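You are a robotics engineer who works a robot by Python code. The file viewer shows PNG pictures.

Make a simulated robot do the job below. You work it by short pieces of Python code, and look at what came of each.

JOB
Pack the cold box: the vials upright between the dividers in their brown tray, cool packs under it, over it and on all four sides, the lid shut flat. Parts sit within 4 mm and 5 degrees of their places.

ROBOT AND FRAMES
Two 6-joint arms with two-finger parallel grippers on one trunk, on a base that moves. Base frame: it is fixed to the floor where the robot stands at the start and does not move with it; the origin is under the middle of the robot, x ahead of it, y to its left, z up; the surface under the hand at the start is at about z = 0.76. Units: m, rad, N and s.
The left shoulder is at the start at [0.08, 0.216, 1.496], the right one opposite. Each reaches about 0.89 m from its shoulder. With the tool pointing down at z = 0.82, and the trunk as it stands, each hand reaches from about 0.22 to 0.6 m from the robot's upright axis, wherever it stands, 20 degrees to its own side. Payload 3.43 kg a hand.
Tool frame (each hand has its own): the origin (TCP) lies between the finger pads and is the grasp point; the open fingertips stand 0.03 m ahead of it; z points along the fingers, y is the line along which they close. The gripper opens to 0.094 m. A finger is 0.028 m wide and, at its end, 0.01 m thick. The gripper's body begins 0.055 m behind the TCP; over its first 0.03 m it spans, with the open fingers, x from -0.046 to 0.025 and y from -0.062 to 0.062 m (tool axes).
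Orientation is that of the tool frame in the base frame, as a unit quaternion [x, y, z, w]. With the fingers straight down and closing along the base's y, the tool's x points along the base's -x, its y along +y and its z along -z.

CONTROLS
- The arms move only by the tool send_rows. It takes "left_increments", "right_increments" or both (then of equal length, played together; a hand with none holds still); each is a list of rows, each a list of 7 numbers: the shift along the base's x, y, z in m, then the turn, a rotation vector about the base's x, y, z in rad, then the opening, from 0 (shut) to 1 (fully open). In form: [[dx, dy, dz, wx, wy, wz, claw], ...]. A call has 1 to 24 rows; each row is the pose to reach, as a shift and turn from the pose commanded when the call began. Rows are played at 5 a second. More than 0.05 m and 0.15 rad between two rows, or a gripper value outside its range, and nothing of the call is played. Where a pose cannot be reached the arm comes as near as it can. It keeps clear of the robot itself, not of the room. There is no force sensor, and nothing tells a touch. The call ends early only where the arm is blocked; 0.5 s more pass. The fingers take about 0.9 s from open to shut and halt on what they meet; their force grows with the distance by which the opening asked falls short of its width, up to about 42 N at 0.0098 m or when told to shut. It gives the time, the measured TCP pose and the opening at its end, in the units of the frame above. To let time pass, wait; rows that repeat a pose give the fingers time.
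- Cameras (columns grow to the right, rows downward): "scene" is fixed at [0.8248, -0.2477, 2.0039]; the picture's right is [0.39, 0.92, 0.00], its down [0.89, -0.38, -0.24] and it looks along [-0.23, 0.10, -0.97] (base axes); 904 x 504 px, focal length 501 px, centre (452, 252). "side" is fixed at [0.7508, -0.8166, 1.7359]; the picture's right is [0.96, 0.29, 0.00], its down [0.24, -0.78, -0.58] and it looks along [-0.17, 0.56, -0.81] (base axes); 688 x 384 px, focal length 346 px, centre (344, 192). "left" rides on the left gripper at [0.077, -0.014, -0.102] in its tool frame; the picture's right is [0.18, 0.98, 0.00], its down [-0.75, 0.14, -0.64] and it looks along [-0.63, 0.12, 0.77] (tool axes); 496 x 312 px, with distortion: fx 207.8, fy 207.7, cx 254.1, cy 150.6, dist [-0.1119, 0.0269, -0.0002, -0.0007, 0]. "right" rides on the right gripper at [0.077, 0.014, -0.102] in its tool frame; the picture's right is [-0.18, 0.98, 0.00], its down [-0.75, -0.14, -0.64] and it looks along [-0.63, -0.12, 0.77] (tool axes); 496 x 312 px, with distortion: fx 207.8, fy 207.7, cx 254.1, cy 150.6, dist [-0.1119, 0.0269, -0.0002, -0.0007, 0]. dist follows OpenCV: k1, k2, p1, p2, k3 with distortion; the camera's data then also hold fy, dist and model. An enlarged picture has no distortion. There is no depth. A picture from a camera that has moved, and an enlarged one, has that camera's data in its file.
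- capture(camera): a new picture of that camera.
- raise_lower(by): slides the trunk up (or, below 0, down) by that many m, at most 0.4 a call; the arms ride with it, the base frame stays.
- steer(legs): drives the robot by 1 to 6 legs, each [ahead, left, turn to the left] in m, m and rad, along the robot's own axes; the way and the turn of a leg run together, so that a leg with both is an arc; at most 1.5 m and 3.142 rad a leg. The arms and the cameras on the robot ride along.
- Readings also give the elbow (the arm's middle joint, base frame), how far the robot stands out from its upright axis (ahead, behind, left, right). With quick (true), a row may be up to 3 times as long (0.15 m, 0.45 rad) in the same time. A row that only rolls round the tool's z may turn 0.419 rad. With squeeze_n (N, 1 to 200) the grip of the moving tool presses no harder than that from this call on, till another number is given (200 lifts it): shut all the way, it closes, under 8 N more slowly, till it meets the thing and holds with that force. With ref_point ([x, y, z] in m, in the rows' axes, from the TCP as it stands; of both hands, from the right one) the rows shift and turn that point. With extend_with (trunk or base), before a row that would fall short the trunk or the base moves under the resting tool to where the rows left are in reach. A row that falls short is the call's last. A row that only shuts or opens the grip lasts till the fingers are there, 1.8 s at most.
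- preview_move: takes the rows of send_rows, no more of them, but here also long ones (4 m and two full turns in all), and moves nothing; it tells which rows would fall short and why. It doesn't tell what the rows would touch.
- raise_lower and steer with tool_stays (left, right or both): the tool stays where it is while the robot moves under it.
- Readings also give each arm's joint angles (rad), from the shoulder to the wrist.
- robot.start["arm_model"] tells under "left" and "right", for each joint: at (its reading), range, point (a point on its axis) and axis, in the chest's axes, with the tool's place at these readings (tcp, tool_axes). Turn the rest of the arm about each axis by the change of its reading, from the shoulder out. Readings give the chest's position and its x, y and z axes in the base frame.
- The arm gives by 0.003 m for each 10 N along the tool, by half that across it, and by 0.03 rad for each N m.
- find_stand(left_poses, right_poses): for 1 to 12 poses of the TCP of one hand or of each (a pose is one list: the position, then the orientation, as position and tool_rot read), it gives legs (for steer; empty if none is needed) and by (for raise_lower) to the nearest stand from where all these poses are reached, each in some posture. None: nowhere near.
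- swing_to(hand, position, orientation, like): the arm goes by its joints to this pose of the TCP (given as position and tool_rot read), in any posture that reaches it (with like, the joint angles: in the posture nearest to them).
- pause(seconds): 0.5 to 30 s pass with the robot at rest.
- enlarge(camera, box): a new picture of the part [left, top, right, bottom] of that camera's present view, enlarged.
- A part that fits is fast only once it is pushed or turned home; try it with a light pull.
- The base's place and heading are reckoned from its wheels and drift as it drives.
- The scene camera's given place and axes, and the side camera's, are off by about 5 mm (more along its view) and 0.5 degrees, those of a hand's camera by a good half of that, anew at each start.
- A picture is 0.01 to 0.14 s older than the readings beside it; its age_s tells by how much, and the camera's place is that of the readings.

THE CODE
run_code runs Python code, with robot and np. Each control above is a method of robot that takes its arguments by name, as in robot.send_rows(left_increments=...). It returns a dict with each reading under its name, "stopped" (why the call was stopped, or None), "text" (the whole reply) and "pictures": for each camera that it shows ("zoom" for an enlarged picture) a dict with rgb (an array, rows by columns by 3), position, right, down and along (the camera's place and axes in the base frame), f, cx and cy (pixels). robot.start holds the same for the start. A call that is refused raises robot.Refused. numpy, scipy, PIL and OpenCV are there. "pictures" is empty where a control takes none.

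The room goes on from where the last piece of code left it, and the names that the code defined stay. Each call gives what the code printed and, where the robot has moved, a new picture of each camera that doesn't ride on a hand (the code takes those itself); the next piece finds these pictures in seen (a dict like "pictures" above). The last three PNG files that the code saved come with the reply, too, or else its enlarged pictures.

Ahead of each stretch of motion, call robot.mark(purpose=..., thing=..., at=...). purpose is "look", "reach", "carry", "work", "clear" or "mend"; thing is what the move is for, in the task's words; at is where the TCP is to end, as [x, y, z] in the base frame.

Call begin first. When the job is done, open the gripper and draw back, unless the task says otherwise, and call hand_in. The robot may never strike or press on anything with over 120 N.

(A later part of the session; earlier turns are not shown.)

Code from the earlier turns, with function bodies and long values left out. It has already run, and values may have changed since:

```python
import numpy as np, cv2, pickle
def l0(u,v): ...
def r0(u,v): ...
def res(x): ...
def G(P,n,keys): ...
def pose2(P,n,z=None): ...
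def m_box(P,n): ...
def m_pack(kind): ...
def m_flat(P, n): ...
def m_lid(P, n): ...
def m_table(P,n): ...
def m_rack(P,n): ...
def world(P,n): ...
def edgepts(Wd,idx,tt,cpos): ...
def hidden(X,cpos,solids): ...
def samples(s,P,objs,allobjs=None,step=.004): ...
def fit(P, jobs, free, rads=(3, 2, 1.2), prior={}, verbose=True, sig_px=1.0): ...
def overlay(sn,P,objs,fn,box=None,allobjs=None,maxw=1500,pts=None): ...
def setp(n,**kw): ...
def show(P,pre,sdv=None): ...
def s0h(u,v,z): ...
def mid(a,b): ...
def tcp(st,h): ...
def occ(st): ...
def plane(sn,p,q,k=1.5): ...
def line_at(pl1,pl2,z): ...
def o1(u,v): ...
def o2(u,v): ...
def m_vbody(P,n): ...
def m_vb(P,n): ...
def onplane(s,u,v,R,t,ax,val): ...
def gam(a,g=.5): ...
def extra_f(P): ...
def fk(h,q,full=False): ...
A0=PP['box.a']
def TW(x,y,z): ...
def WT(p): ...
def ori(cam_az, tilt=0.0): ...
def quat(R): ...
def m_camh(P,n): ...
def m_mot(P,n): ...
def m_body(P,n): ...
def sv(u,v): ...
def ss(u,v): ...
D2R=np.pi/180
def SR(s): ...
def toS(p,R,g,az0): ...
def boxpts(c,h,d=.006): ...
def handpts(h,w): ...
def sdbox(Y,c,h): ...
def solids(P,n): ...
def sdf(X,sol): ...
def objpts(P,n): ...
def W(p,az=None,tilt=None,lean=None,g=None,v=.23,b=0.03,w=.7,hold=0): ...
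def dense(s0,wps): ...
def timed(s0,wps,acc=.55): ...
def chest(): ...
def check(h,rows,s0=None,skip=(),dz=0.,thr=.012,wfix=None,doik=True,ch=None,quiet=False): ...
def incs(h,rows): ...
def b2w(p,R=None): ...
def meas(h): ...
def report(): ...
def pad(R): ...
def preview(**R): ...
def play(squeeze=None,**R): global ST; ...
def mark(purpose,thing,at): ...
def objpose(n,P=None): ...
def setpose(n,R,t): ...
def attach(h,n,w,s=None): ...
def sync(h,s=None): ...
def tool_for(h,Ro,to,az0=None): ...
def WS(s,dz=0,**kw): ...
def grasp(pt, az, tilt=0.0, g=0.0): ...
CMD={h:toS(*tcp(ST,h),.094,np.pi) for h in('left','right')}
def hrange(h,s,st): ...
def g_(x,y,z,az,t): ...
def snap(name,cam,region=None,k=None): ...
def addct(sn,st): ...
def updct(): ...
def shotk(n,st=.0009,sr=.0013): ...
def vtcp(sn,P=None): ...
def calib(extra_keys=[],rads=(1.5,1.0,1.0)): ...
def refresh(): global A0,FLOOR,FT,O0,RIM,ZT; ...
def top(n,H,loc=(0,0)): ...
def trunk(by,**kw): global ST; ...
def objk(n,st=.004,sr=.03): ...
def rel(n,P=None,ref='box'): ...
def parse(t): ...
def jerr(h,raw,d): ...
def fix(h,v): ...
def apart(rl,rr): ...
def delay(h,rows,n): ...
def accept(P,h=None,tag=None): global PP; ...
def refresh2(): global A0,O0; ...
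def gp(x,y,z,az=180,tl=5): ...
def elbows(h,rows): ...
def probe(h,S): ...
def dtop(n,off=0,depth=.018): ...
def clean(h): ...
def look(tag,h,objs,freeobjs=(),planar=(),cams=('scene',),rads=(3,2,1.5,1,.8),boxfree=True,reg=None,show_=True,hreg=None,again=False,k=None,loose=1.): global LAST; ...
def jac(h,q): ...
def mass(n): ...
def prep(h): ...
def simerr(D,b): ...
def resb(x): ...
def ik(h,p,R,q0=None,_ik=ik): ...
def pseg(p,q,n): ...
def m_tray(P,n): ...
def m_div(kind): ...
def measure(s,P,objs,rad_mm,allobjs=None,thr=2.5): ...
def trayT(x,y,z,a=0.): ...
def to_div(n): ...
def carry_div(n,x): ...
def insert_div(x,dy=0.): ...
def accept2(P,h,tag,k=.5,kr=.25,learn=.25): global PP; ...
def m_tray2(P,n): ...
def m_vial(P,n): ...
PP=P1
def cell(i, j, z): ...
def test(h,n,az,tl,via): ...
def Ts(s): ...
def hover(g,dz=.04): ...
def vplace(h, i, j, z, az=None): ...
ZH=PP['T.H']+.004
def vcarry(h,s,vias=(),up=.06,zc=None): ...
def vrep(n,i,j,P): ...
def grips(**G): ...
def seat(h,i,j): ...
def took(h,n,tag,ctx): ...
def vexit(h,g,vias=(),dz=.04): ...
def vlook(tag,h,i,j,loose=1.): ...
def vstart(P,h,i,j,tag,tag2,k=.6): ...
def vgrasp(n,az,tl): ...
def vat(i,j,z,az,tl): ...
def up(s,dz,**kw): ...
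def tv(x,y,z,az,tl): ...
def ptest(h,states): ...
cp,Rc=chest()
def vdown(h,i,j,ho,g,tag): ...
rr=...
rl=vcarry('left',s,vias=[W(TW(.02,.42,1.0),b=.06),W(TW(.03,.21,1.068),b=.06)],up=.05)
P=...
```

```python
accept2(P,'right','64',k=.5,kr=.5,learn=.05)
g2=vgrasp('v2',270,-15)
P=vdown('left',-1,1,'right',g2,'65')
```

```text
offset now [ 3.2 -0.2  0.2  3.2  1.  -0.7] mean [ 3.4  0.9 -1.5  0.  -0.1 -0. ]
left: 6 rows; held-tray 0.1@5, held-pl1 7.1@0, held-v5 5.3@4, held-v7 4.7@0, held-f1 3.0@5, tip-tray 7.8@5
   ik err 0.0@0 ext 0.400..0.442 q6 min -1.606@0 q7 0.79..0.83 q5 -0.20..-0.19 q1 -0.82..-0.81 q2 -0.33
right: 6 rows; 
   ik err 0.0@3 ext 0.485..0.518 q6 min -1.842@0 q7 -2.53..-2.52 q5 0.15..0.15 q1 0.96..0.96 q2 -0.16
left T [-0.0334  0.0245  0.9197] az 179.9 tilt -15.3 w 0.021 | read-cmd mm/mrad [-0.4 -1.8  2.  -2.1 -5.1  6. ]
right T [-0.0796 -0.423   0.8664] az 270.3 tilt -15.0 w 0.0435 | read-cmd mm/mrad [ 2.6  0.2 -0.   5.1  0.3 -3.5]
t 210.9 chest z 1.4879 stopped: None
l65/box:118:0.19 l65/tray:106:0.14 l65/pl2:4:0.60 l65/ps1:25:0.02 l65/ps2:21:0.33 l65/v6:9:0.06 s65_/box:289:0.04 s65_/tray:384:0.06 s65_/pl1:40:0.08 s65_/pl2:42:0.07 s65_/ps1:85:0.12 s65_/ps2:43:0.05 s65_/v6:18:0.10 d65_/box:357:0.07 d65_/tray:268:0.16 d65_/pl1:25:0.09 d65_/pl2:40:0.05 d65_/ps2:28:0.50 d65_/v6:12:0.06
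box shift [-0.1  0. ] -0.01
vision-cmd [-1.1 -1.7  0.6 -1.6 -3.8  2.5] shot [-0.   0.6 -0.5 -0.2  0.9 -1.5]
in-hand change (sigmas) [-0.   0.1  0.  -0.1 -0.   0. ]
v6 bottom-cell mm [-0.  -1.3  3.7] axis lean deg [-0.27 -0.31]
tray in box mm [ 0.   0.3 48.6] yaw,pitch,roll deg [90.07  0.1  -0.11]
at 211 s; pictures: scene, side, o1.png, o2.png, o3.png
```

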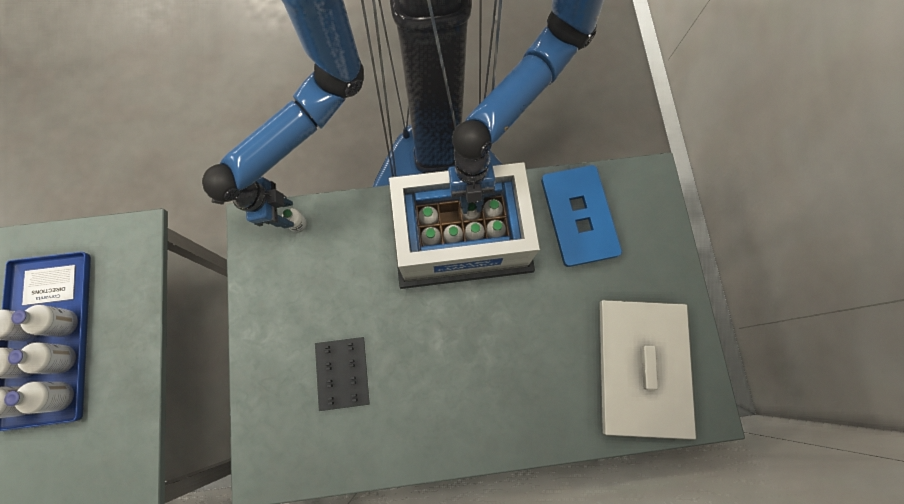

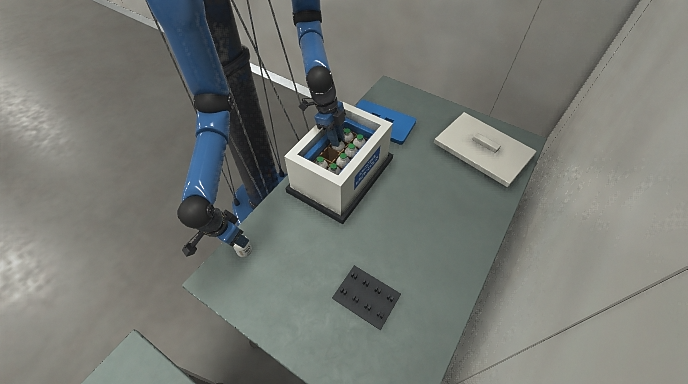

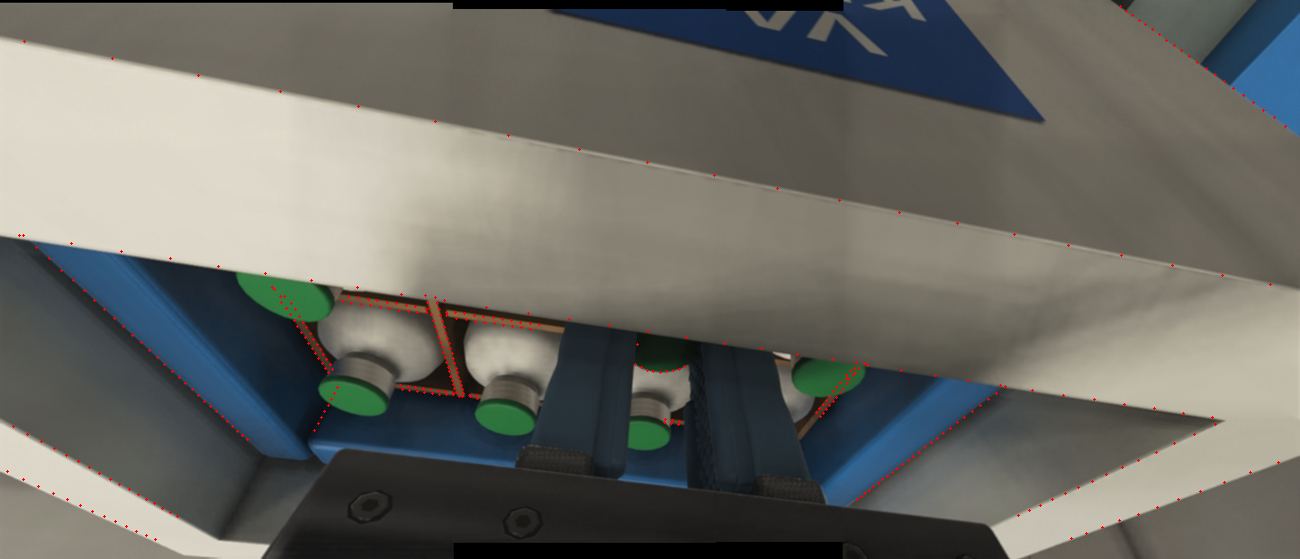

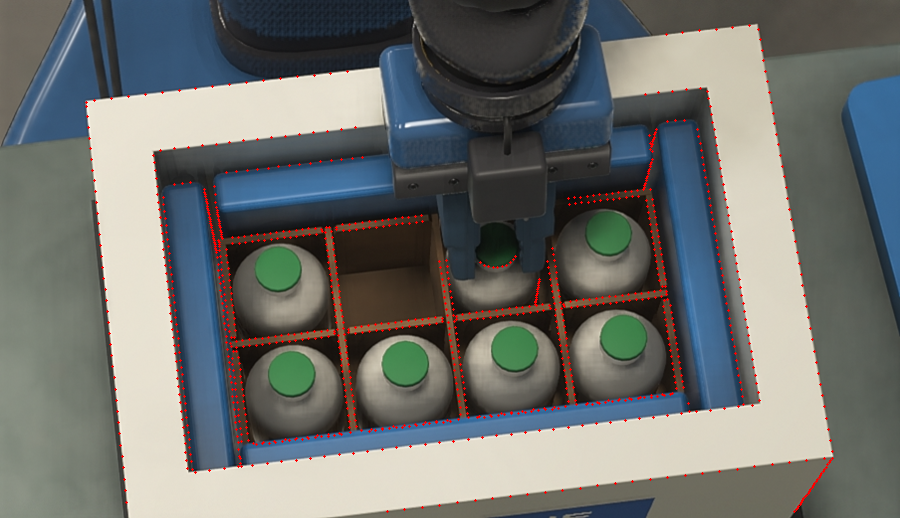

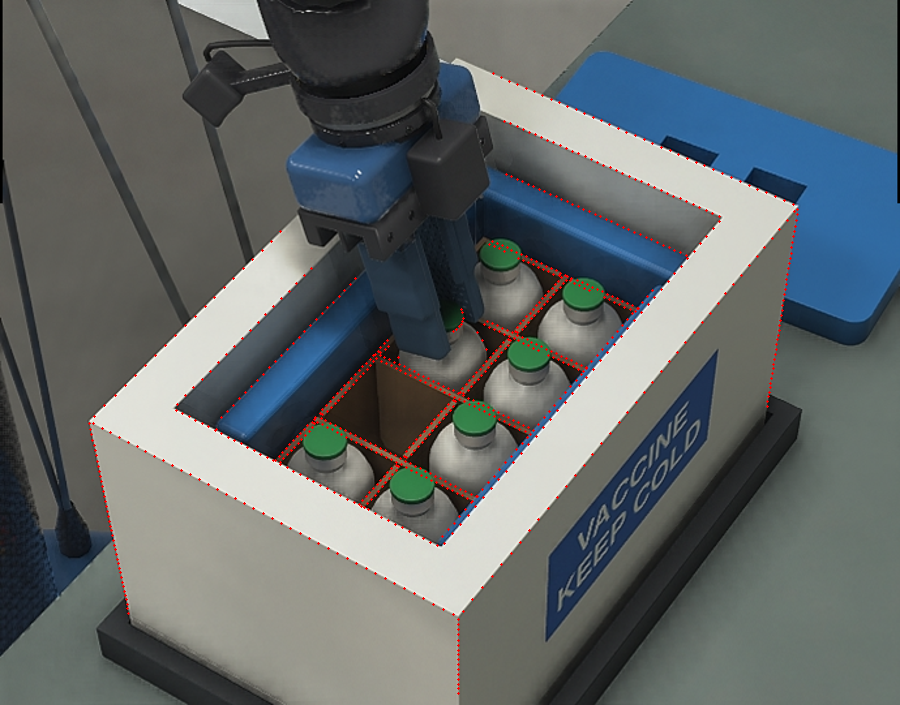

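```python
accept2(P,'left','65',k=.3,kr=.3,learn=.15)
mark('clear','vial',CMD['left'][:3])
grips(left=.029,right=0.)
seat('left',-1,1)
took('right','v2','66',['rack'])
print({k:round(float(v),4) for k,v in PP.items() if k[:2] in('F.','L.','B.','P.') or k.startswith('lid') or k.startswith('f2')})
fy=(PP['f2.a']-A0)/D2R; print(fy)
def fgrasp(az): return grasp(top('f2',.0203-.013),A0+az*D2R,0.,.044)
for az in(fy+90,fy+270):
    o=[]
    for s in (fgrasp(az),up(fgrasp(az),.1),up(fgrasp(az),.2),tv(0,0,1.0,180,0)):
        q,e=ik('left',(s[:3]-cp)@Rc,Rc.T@SR(s),None); el=fk('left',q,True)[2][3]; o.append('el(%.3f,%.3f) q6 %.2f q7 %.2f e%.0f'%(el[0],el[1],q[5],q[6],e*1000))
    print(az,' | '.join(o))
print(np.round(robot.start['arm_model']['left']['range'],2))
```

```text
offset now [-1.9 -2.1 -2.2 -0.2 -1.   0.6] mean [-0.8 -0.6 -2.8  1.3  2.4 -2.4]
left T [-0.0332  0.0249  0.9194] az 179.7 tilt -15.4 w 0.0289 | read-cmd mm/mrad [ 0.3 -0.7  1.5 -4.8 -4.4 -3.2]
right T [-0.0792 -0.4234  0.8665] az 270.3 tilt -15.0 w 0.021 | read-cmd mm/mrad [ 2.8 -0.2  0.1  5.1  0.3 -3.5]
t 212.7 chest z 1.4879 stopped: None
r66/v2:57:0.25 r66/rack:83:0.30
vision-cmd [ 1.7 -2.4  0.6  1.5  0.4 -2.6] shot [-1.6 -1.  -0.8  0.5 -1.9  0.5]
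offset now [ 5.  -2.1 -0.   3.1  0.8 -3. ] mean [ 3.4  0.8 -1.4  0.2 -0.1 -0.1]
in hand [ 19.9   0.4 106.3]
{'B.hx': 0.1042, 'B.hy': 0.1558, 'B.ix': 0.0761, 'B.iy': 0.1277, 'B.H': 0.1823, 'B.F': 0.0283, 'F.hx': 0.1257, 'F.hy': 0.0741, 'F.H': 0.0205, 'F.r': 0.0006, 'F.b': 0.012, 'F.l': 0.036, 'F.w': 0.04, 'f2.x': 0.5823, 'f2.y': 0.2323, 'f2.a': -0.1982, 'f2.k': 0.0, 'lid.x': 0.9884, 'lid.y': 0.1993, 'lid.a': -0.4525}
4.592420975507347
94.59242097550735 el(0.051,0.201) q6 -1.29 q7 -1.95 e0 | el(0.029,0.191) q6 -1.60 q7 -1.95 e0 | el(0.036,0.194) q6 -1.92 q7 -1.95 e0 | el(0.087,0.210) q6 -1.94 q7 0.67 e0
274.59242097550737 el(0.051,0.201) q6 -1.29 q7 1.19 e0 | el(0.029,0.191) q6 -1.60 q7 1.19 e0 | el(0.036,0.194) q6 -1.92 q7 1.19 e0 | el(0.087,0.210) q6 -1.94 q7 0.67 e0
[[-1.87  1.87]
 [-1.15  2.16]
 [ 0.    0.  ]
 [ 0.03  2.57]
 [-2.86  2.86]
 [-2.01  2.01]
 [-3.    3.  ]]
at 213 s; pictures: scene, side, o1.png
```

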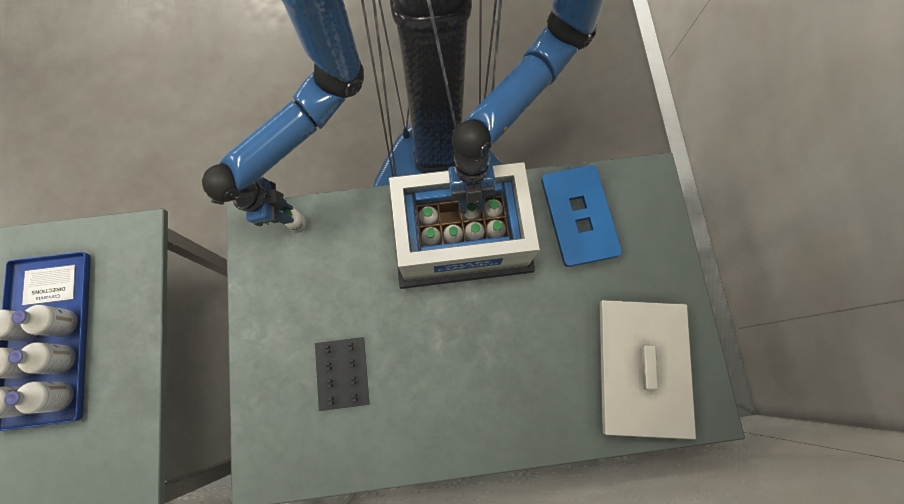

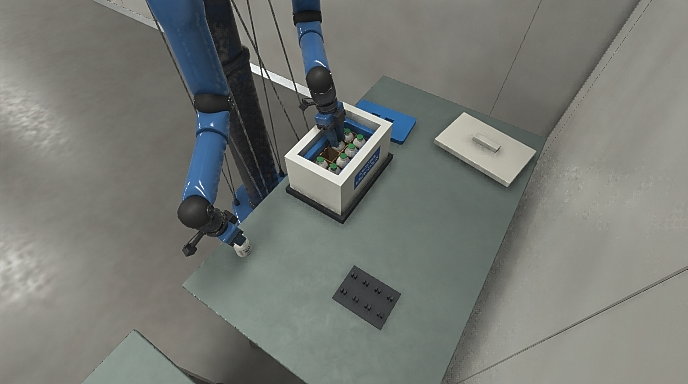

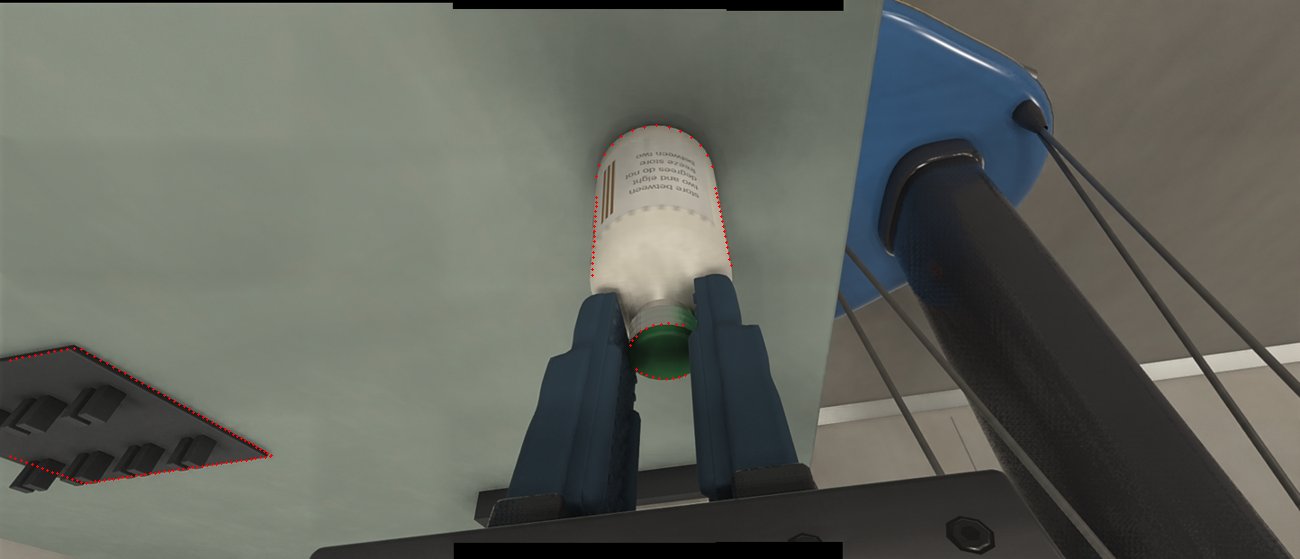

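```python
gf=fgrasp(fy+270); c=CMD['left']
rl=timed(c,[W(c[:3]+[0,0,.03],v=.15,b=.01),W(np.r_[c[:2],1.0],b=.03),W(TW(.01,.24,1.0),az=A0+245*D2R,tilt=-3*D2R,g=.044,b=.07),WS(gf,dz=.11,b=.04),WS(gf,dz=.06,v=.2,b=.01),WS(gf,dz=.03,v=.1)])
s=vplace('right',-1,-1,ZH+.001,180); print(Ts(s))
rr=vcarry('right',s,vias=[W(TW(.03,-.385,.965),az=A0+240*D2R,b=.06),W(TW(.045,-.22,1.066),az=A0+190*D2R,b=.06)],up=.035)
print(len(rl),len(rr)); check('left',rl); check('right',rr); apart(rl,rr); print(elbows('left',rl)[:,:2].round(3).T); print(elbows('right',rr)[:,:2].round(3).T); print(preview(left=rl,right=rr))
```

```text
[-34.  -25.4 990.9 180.  -15.    0.    0. ]
18 20
left: 18 rows; tip-tray 10.6@0, tip-pl1 11.0@0, tip-v6 2.9@0, fing-pl1 10.7@0
   ik err 0.0@15 ext 0.365..0.527 q6 min -1.867@9 q7 0.80..1.20 q5 -0.20..-0.00 q1 -0.82..0.46 q2 -0.34
right: 20 rows; held-table 2.2@0, body-otherhand 1.5@19, cam-otherhand 7.1@17, held-otherhand 0.8@16, tip-otherhand 1.0@19, fing-otherhand 1.5@19, held-pl1 7.3@17, held-tray 5.1@19, held-v1 9.3@19, held-v4 9.2@19, held-v6 9.3@19
   ik err 0.0@16 ext 0.319..0.510 q6 min -1.965@15 q7 -2.53..0.85 q5 -0.22..0.27 q1 -0.90..0.96 q2 -0.27
hands apart min 0.217 @18
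[[0.024 0.025 0.025 0.017 0.009 0.004 0.001 0.002 0.006 0.011 0.016 0.02  0.022 0.024 0.029 0.034 0.039 0.041]
 [0.275 0.274 0.27  0.267 0.262 0.255 0.245 0.235 0.224 0.216 0.209 0.204 0.198 0.194 0.191 0.193 0.195 0.197]]
[[ 0.069  0.068  0.069  0.073  0.074  0.07   0.061  0.048  0.037  0.03   0.026  0.023  0.022  0.029  0.045  0.063  0.058  0.052  0.05   0.049]
 [-0.2   -0.199 -0.204 -0.209 -0.211 -0.209 -0.204 -0.2   -0.2   -0.204 -0.211 -0.222 -0.235 -0.245 -0.245 -0.236 -0.243 -0.25  -0.253 -0.255]]
every row is in reach
at 213 s; pictures: scene, side
```

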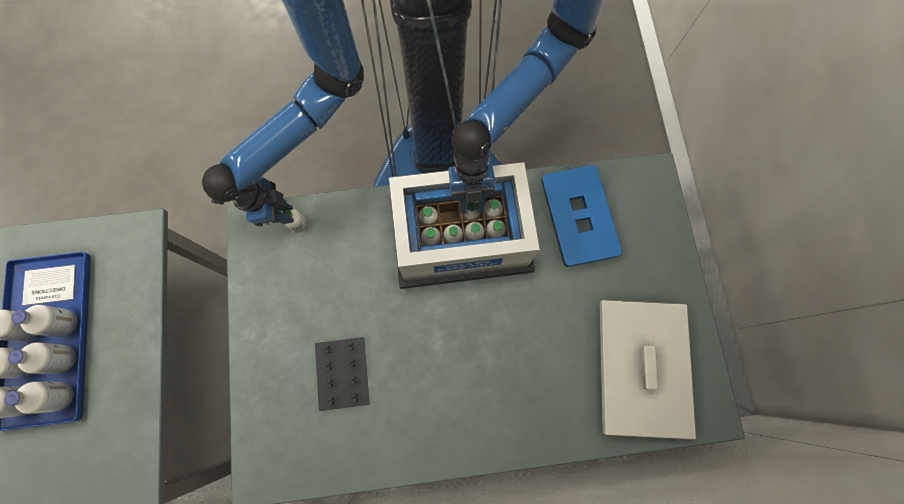

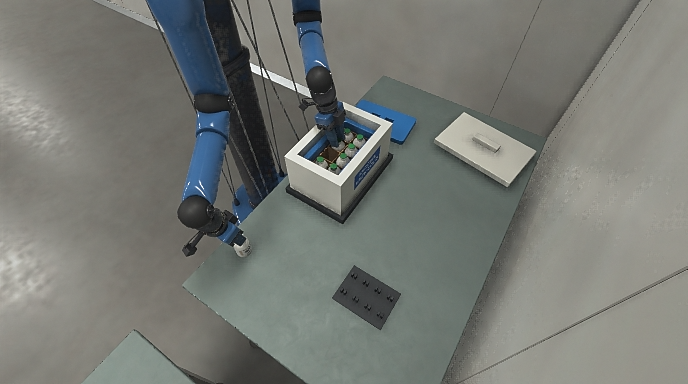

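```python
mark('carry','vial',vplace('right',-1,-1,.003,180)[:3])
play(left=rl,right=rr)
P=vlook('67','right',-1,-1)
```

```text
left T [-0.0126  0.3137  0.8283] az 274.5 tilt -0.0 w 0.043 | read-cmd mm/mrad [ 1.  -0.7  1.8 -1.  -0.3  2.8]
right T [-0.0326 -0.0254  0.9904] az 180.0 tilt -15.1 w 0.021 | read-cmd mm/mrad [ 1.4 -0.3 -0.5  0.4 -1.7 -0.8]
t 217.2 chest z 1.4879 stopped: None
r67/box:237:0.14 r67/tray:244:0.16 r67/pl1:40:0.03 r67/pl2:30:0.40 r67/ps1:32:0.05 r67/ps2:43:0.26 r67/v2:52:0.24 s67_/box:288:0.05 s67_/tray:407:0.07 s67_/pl1:51:0.11 s67_/pl2:42:0.06 s67_/ps1:85:0.12 s67_/ps2:43:0.04 s67_/v2:47:0.13 d67_/box:369:0.11 d67_/tray:269:0.19 d67_/pl1:33:0.15 d67_/pl2:40:0.05 d67_/ps2:35:0.48 d67_/v2:51:0.08
box shift [ 0.1 -0. ] 0.05
vision-cmd [ 0.6  0.6 -1.3  0.6 -0.4  0.9] shot [ 0.5 -0.  -0.3 -1.1  0.1  1.1]
in-hand change (sigmas) [-0.1  0.7  0.  -0.6  0.1  0.2]
v2 bottom-cell mm [ 0.4  1.2 74.1] axis lean deg [ 0.03 -0.06]
tray in box mm [-0.1  0.4 48.6] yaw,pitch,roll deg [90.02  0.1  -0.11]
at 217 s; pictures: scene, side, o1.png, o2.png, o3.png
```

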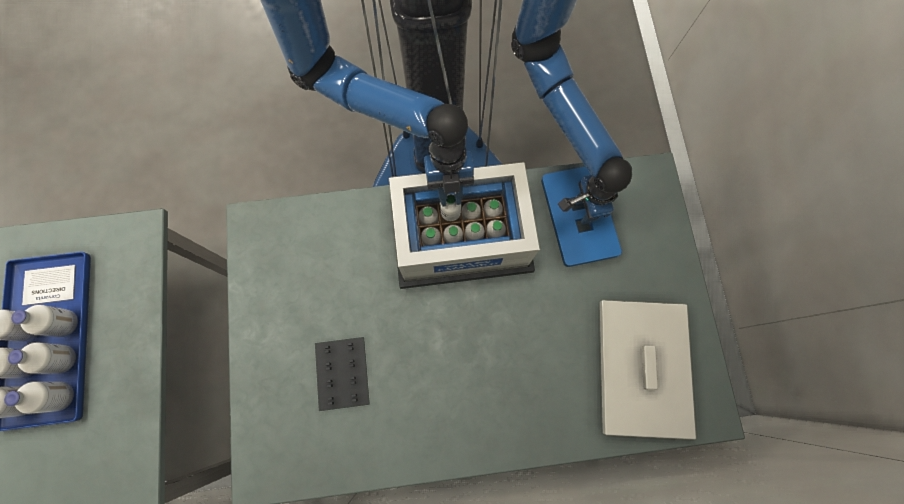

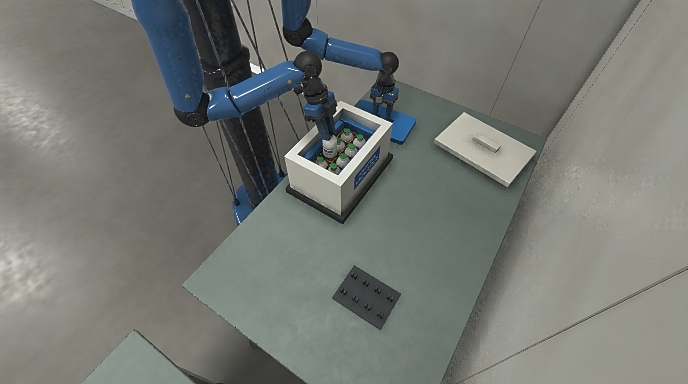

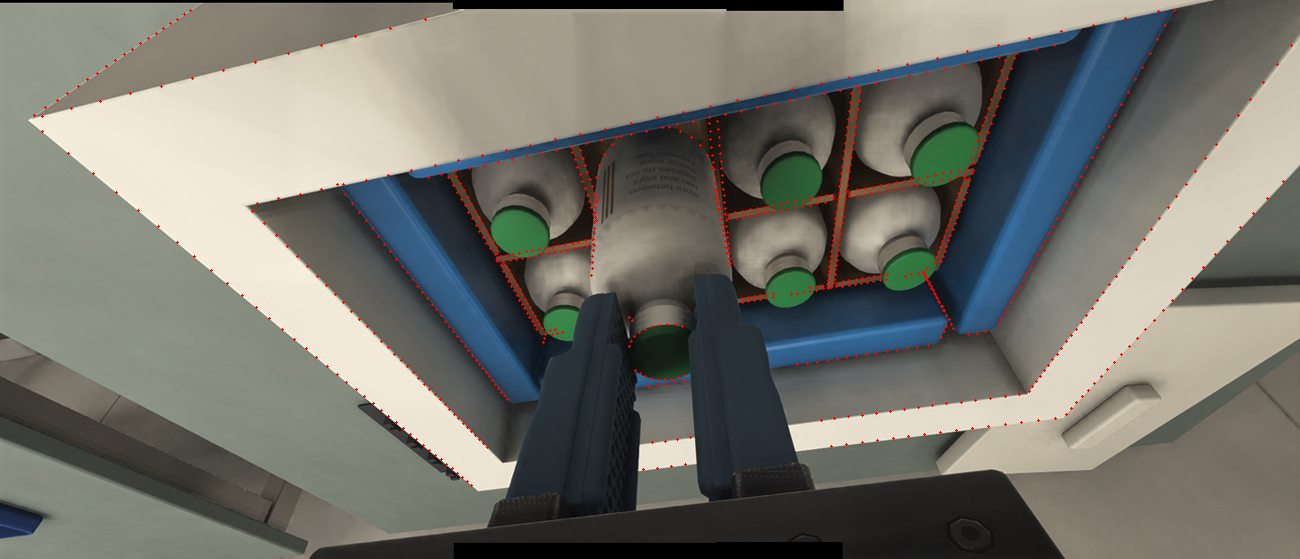

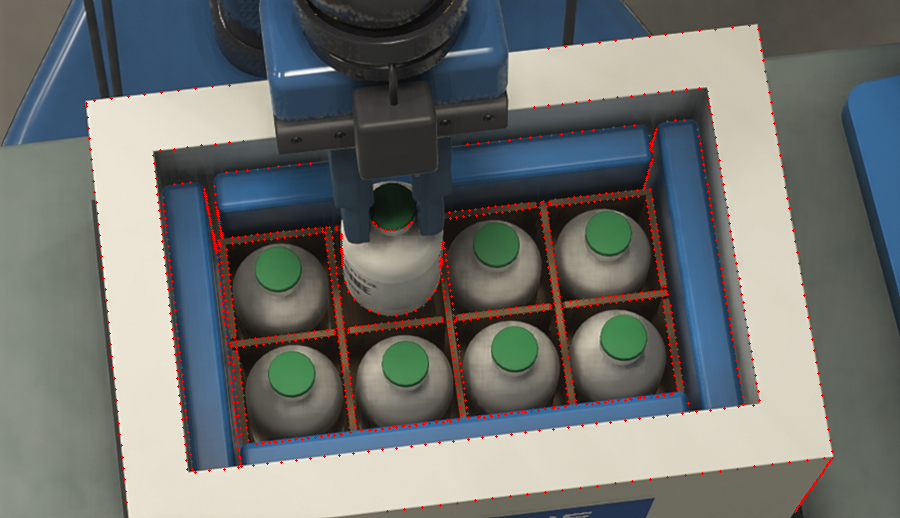

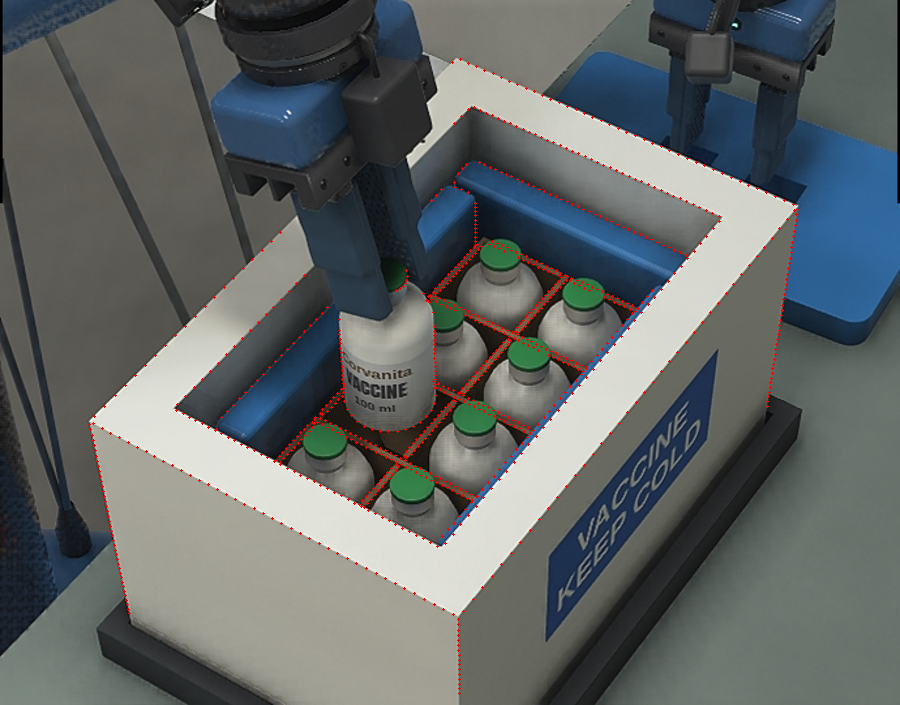

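```python
P=vstart(P,'right',-1,-1,'67','68',k=.6)
```

```text
offset now [ 4.   1.4 -2.7  0.8 -0.5  0.8] mean [ 3.6  0.4 -1.2  0.6  0.  -0.5]
[-33.8  -25.1  990.2  180.   -15.     0.01   0.  ] [-34.4  -25.6  988.8  180.   -15.     0.11   0.  ]
right: 4 rows; held-tray 1.1@3
left T [-0.0123  0.3137  0.8283] az 274.5 tilt -0.0 w 0.043 | read-cmd mm/mrad [ 1.1 -0.7  1.8 -1.  -0.3  2.8]
right T [-0.0336 -0.0256  0.9766] az 180.0 tilt -15.1 w 0.021 | read-cmd mm/mrad [ 0.8 -0.2  0.8 -0.2 -1.  -0.8]
t 218.2 chest z 1.4883 stopped: None
r68/box:240:0.16 r68/tray:212:0.14 r68/pl1:40:0.59 r68/pl2:28:0.34 r68/ps1:30:0.04 r68/ps2:42:0.23 r68/v2:41:0.15 s68_/box:290:0.05 s68_/tray:403:0.07 s68_/pl1:39:0.09 s68_/pl2:42:0.07 s68_/ps1:85:0.12 s68_/ps2:43:0.04 s68_/v2:45:0.12 d68_/box:368:0.12 d68_/tray:266:0.18 d68_/pl1:33:0.14 d68_/pl2:40:0.05 d68_/ps2:35:0.47 d68_/v2:45:0.08
box shift [-0. -0.] 0.01
vision-cmd [-0.5  0.5  0.4  0.1  0.7  0.1] shot [ 0.9 -0.3  1.5 -0.  -0.1  1.3]
in-hand change (sigmas) [ 0.   0.3 -0.1 -0.5 -0.1  0.1]
v2 bottom-cell mm [-0.8  0.7 61. ] axis lean deg [-0.13 -0.14]
tray in box mm [-0.1  0.4 48.6] yaw,pitch,roll deg [90.01  0.1  -0.11]
at 218 s; pictures: scene, side, o1.png, o2.png, o3.png
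```

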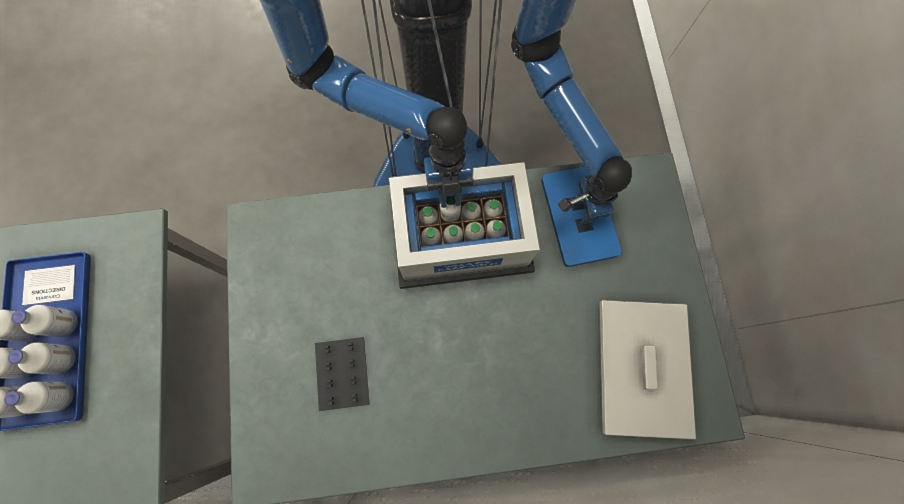

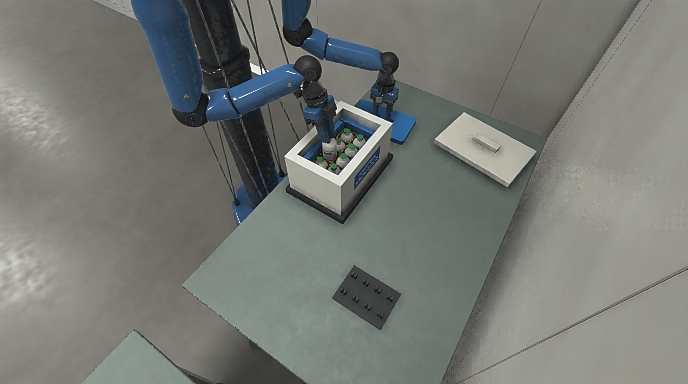

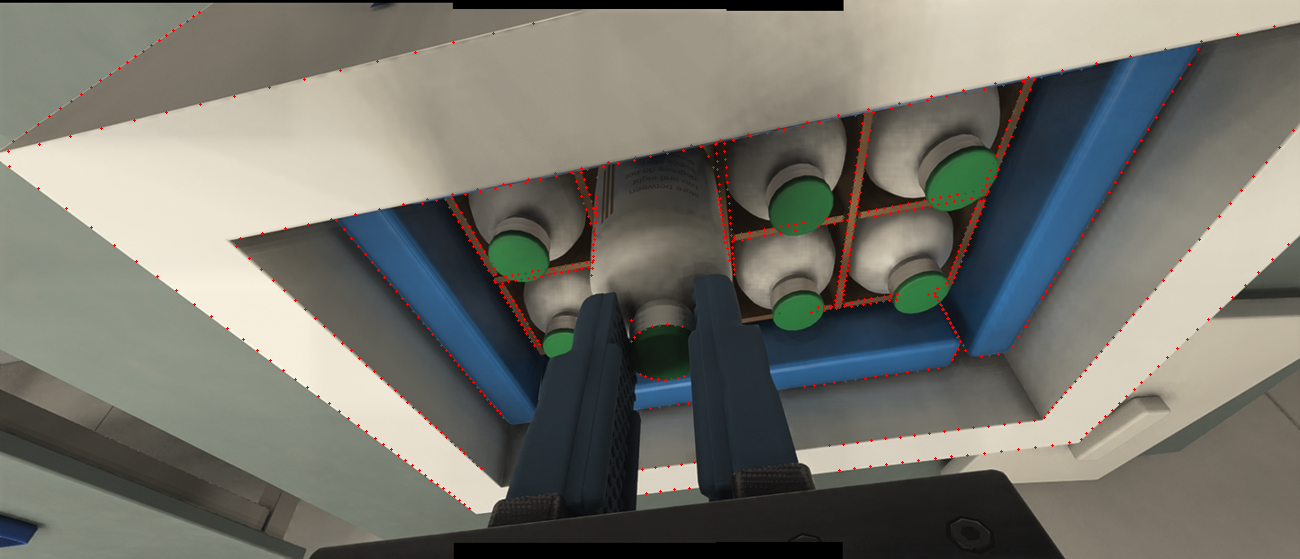

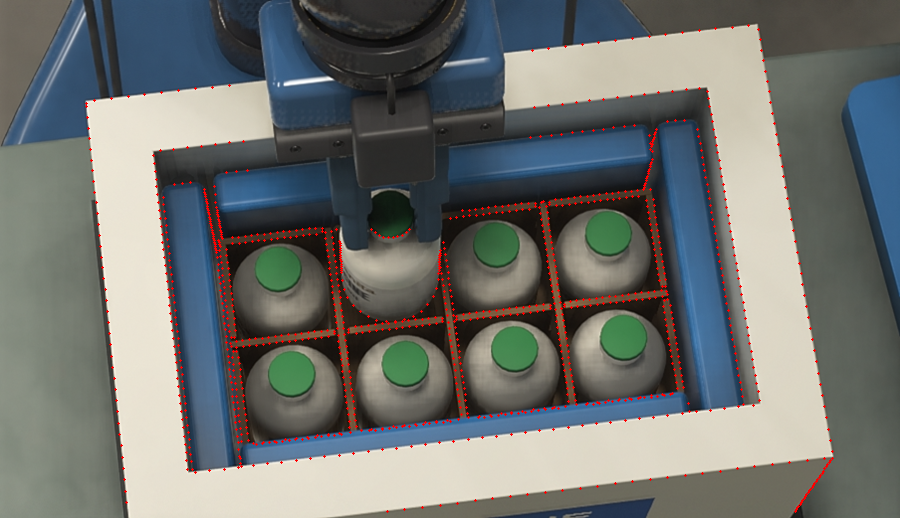

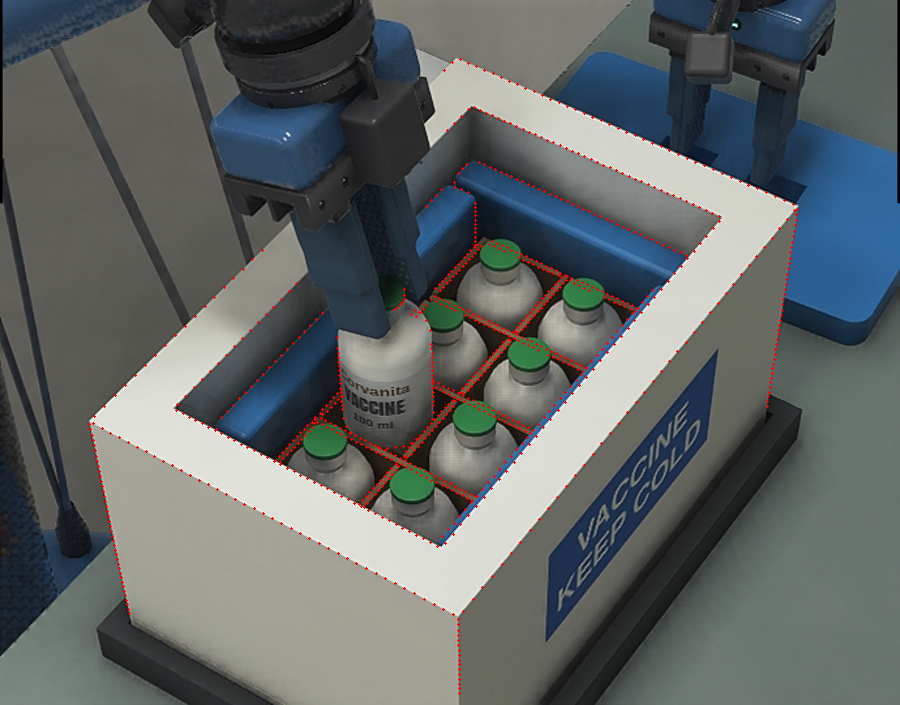

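```python
accept2(P,'right','68',k=.7,kr=.5,learn=.3)
P=look('69','left',['f2','lid','table'],planar=['f2'],cams=('scene','side'),reg={'scene':(520,150,660,280),'side':(345,80,445,160)},boxfree=False)
rel('f2',P); rel('f2')
```

```text
offset now [ 3.4  1.5 -1.6  0.8  0.5  0.3] mean [ 3.7  0.7 -1.6  0.7 -0.1 -0.2]
l69/f2:146:0.08 l69/lid:24:0.29 l69/table:6:0.13 s69_/f2:143:0.10 s69_/table:9:0.05 d69_/f2:97:0.11 d69_/lid:56:0.05 d69_/table:20:0.40
vision-cmd [ 0.3  0.9  0.3 -2.6 -0.6  0.4] shot [-0.1  0.1 -0.  -0.3 -0.7 -0.4]
f2 in box mm [-13.4 314.2   0. ] yaw,pitch,roll deg [4.44 0.   0.  ]
f2 in box mm [-13.4 314.2   0. ] yaw,pitch,roll deg [4.53 0.   0.  ]
at 218 s; pictures: o1.png, o2.png, o3.png
```

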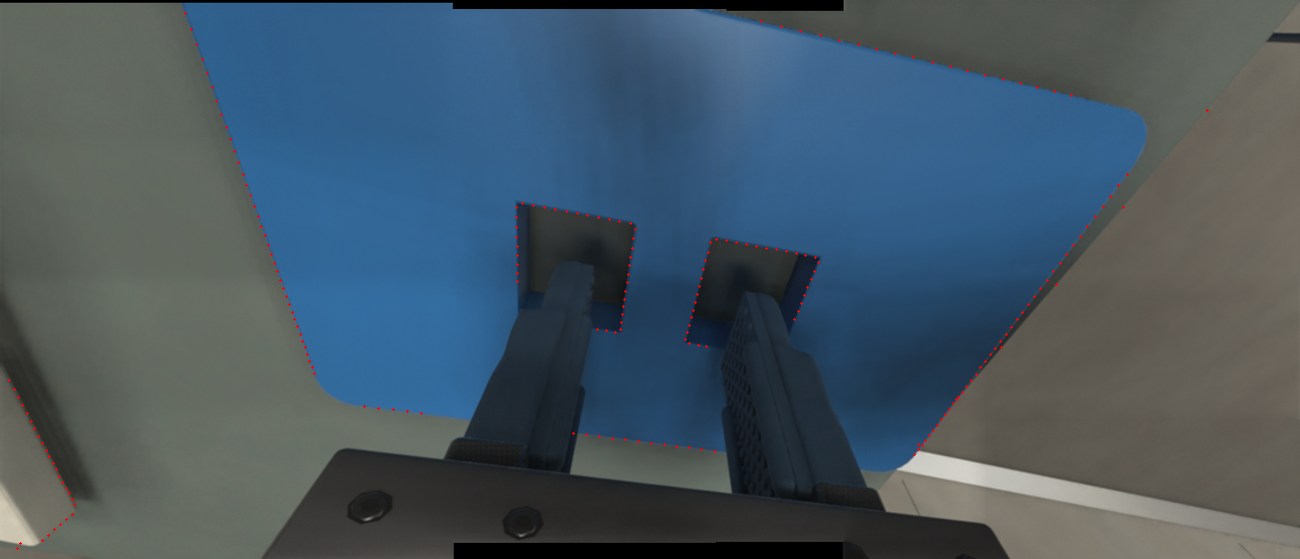

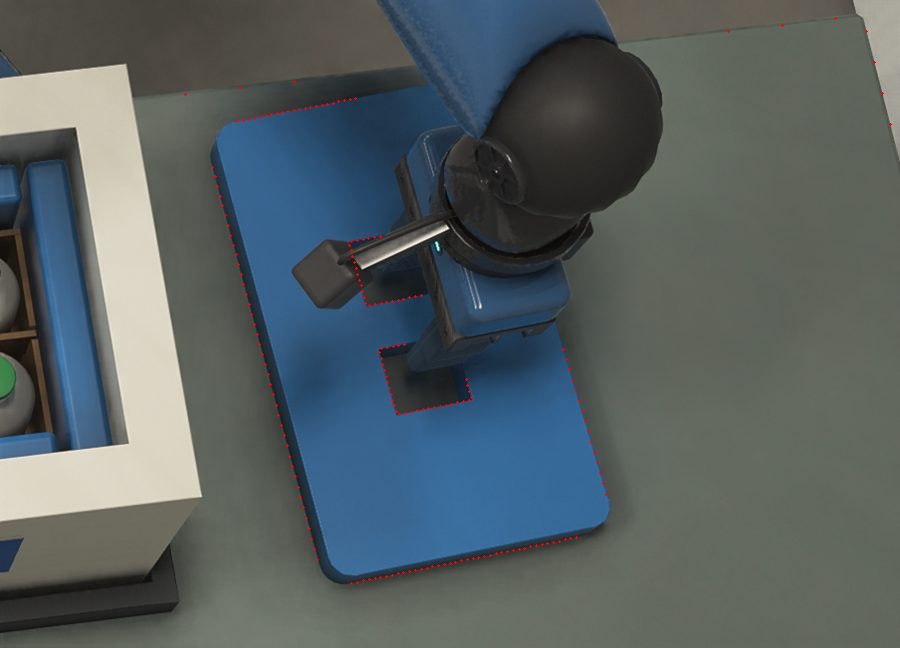

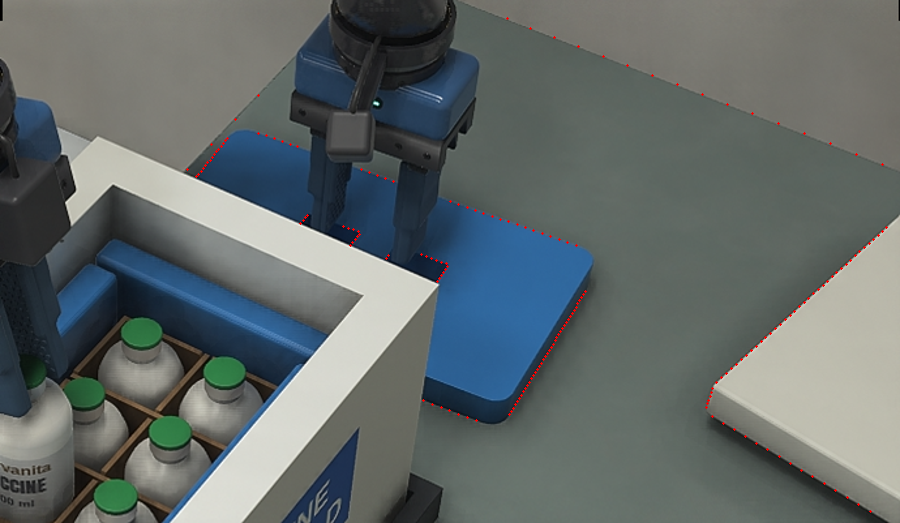

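```python
accept2(P,'left','69',k=.6,kr=.5,learn=.1)
fy=(PP['f2.a']-A0)/D2R
gf=grasp(top('f2',.0205-.015),A0+(fy+270)*D2R,0.,.044)
P=vdown('right',-1,-1,'left',gf,'70')
```

```text
offset now [-0.9 -0.2 -2.3 -1.7  0.7 -1.1] mean [-1.  -0.9 -2.7  1.1  1.9 -1.9]
right: 6 rows; held-tray 0.1@5, held-pl1 6.7@0, held-v1 5.6@4, held-v4 5.3@4, held-v6 5.1@0, held-f1 3.1@5
   ik err 0.0@5 ext 0.416..0.456 q6 min -1.642@0 q7 0.87..0.89 q5 -0.21..-0.20 q1 -0.90..-0.90 q2 -0.25
left: 6 rows; tip-f2 5.5@4, tip-table 5.5@5
   ik err 0.0@4 ext 0.527..0.555 q6 min -1.385@0 q7 1.20..1.20 q5 -0.00..-0.00 q1 0.45..0.45 q2 -0.22
left T [-0.0118  0.3143  0.7945] az 274.5 tilt -0.0 w 0.043 | read-cmd mm/mrad [ 1.6 -0.3 -0.2  0.7 -0.3  2.8]
right T [-0.0328 -0.0265  0.9194] az 180.0 tilt -15.1 w 0.021 | read-cmd mm/mrad [ 0.9 -1.1  1.  -0.6 -3.7 -5.5]
t 219.9 chest z 1.4883 stopped: None
r70/box:118:0.09 r70/tray:91:0.11 r70/pl2:4:0.61 r70/ps1:22:0.02 r70/ps2:28:0.08 r70/v2:8:0.02 s70_/box:289:0.04 s70_/tray:386:0.06 s70_/pl1:40:0.09 s70_/pl2:42:0.06 s70_/ps1:84:0.13 s70_/ps2:43:0.05 s70_/v2:30:0.11 d70_/box:360:0.09 d70_/tray:266:0.16 d70_/pl1:24:0.14 d70_/pl2:40:0.05 d70_/ps2:35:0.47 d70_/v2:12:0.08
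box shift [-0.1  0. ] -0.0
vision-cmd [-0.  -0.4  1.  -0.2 -1.6 -3.4] shot [ 0.9 -0.4 -0.2  0.1  0.   1.9]
in-hand change (sigmas) [-0.1  0.1  0.1 -0.1 -0.1  0. ]
v2 bottom-cell mm [ 1.  -0.5  3.7] axis lean deg [-0.29  0.01]
tray in box mm [ 0.   0.3 48.6] yaw,pitch,roll deg [90.02  0.1  -0.11]
at 220 s; pictures: scene, side, o1.png, o2.png, o3.png
```

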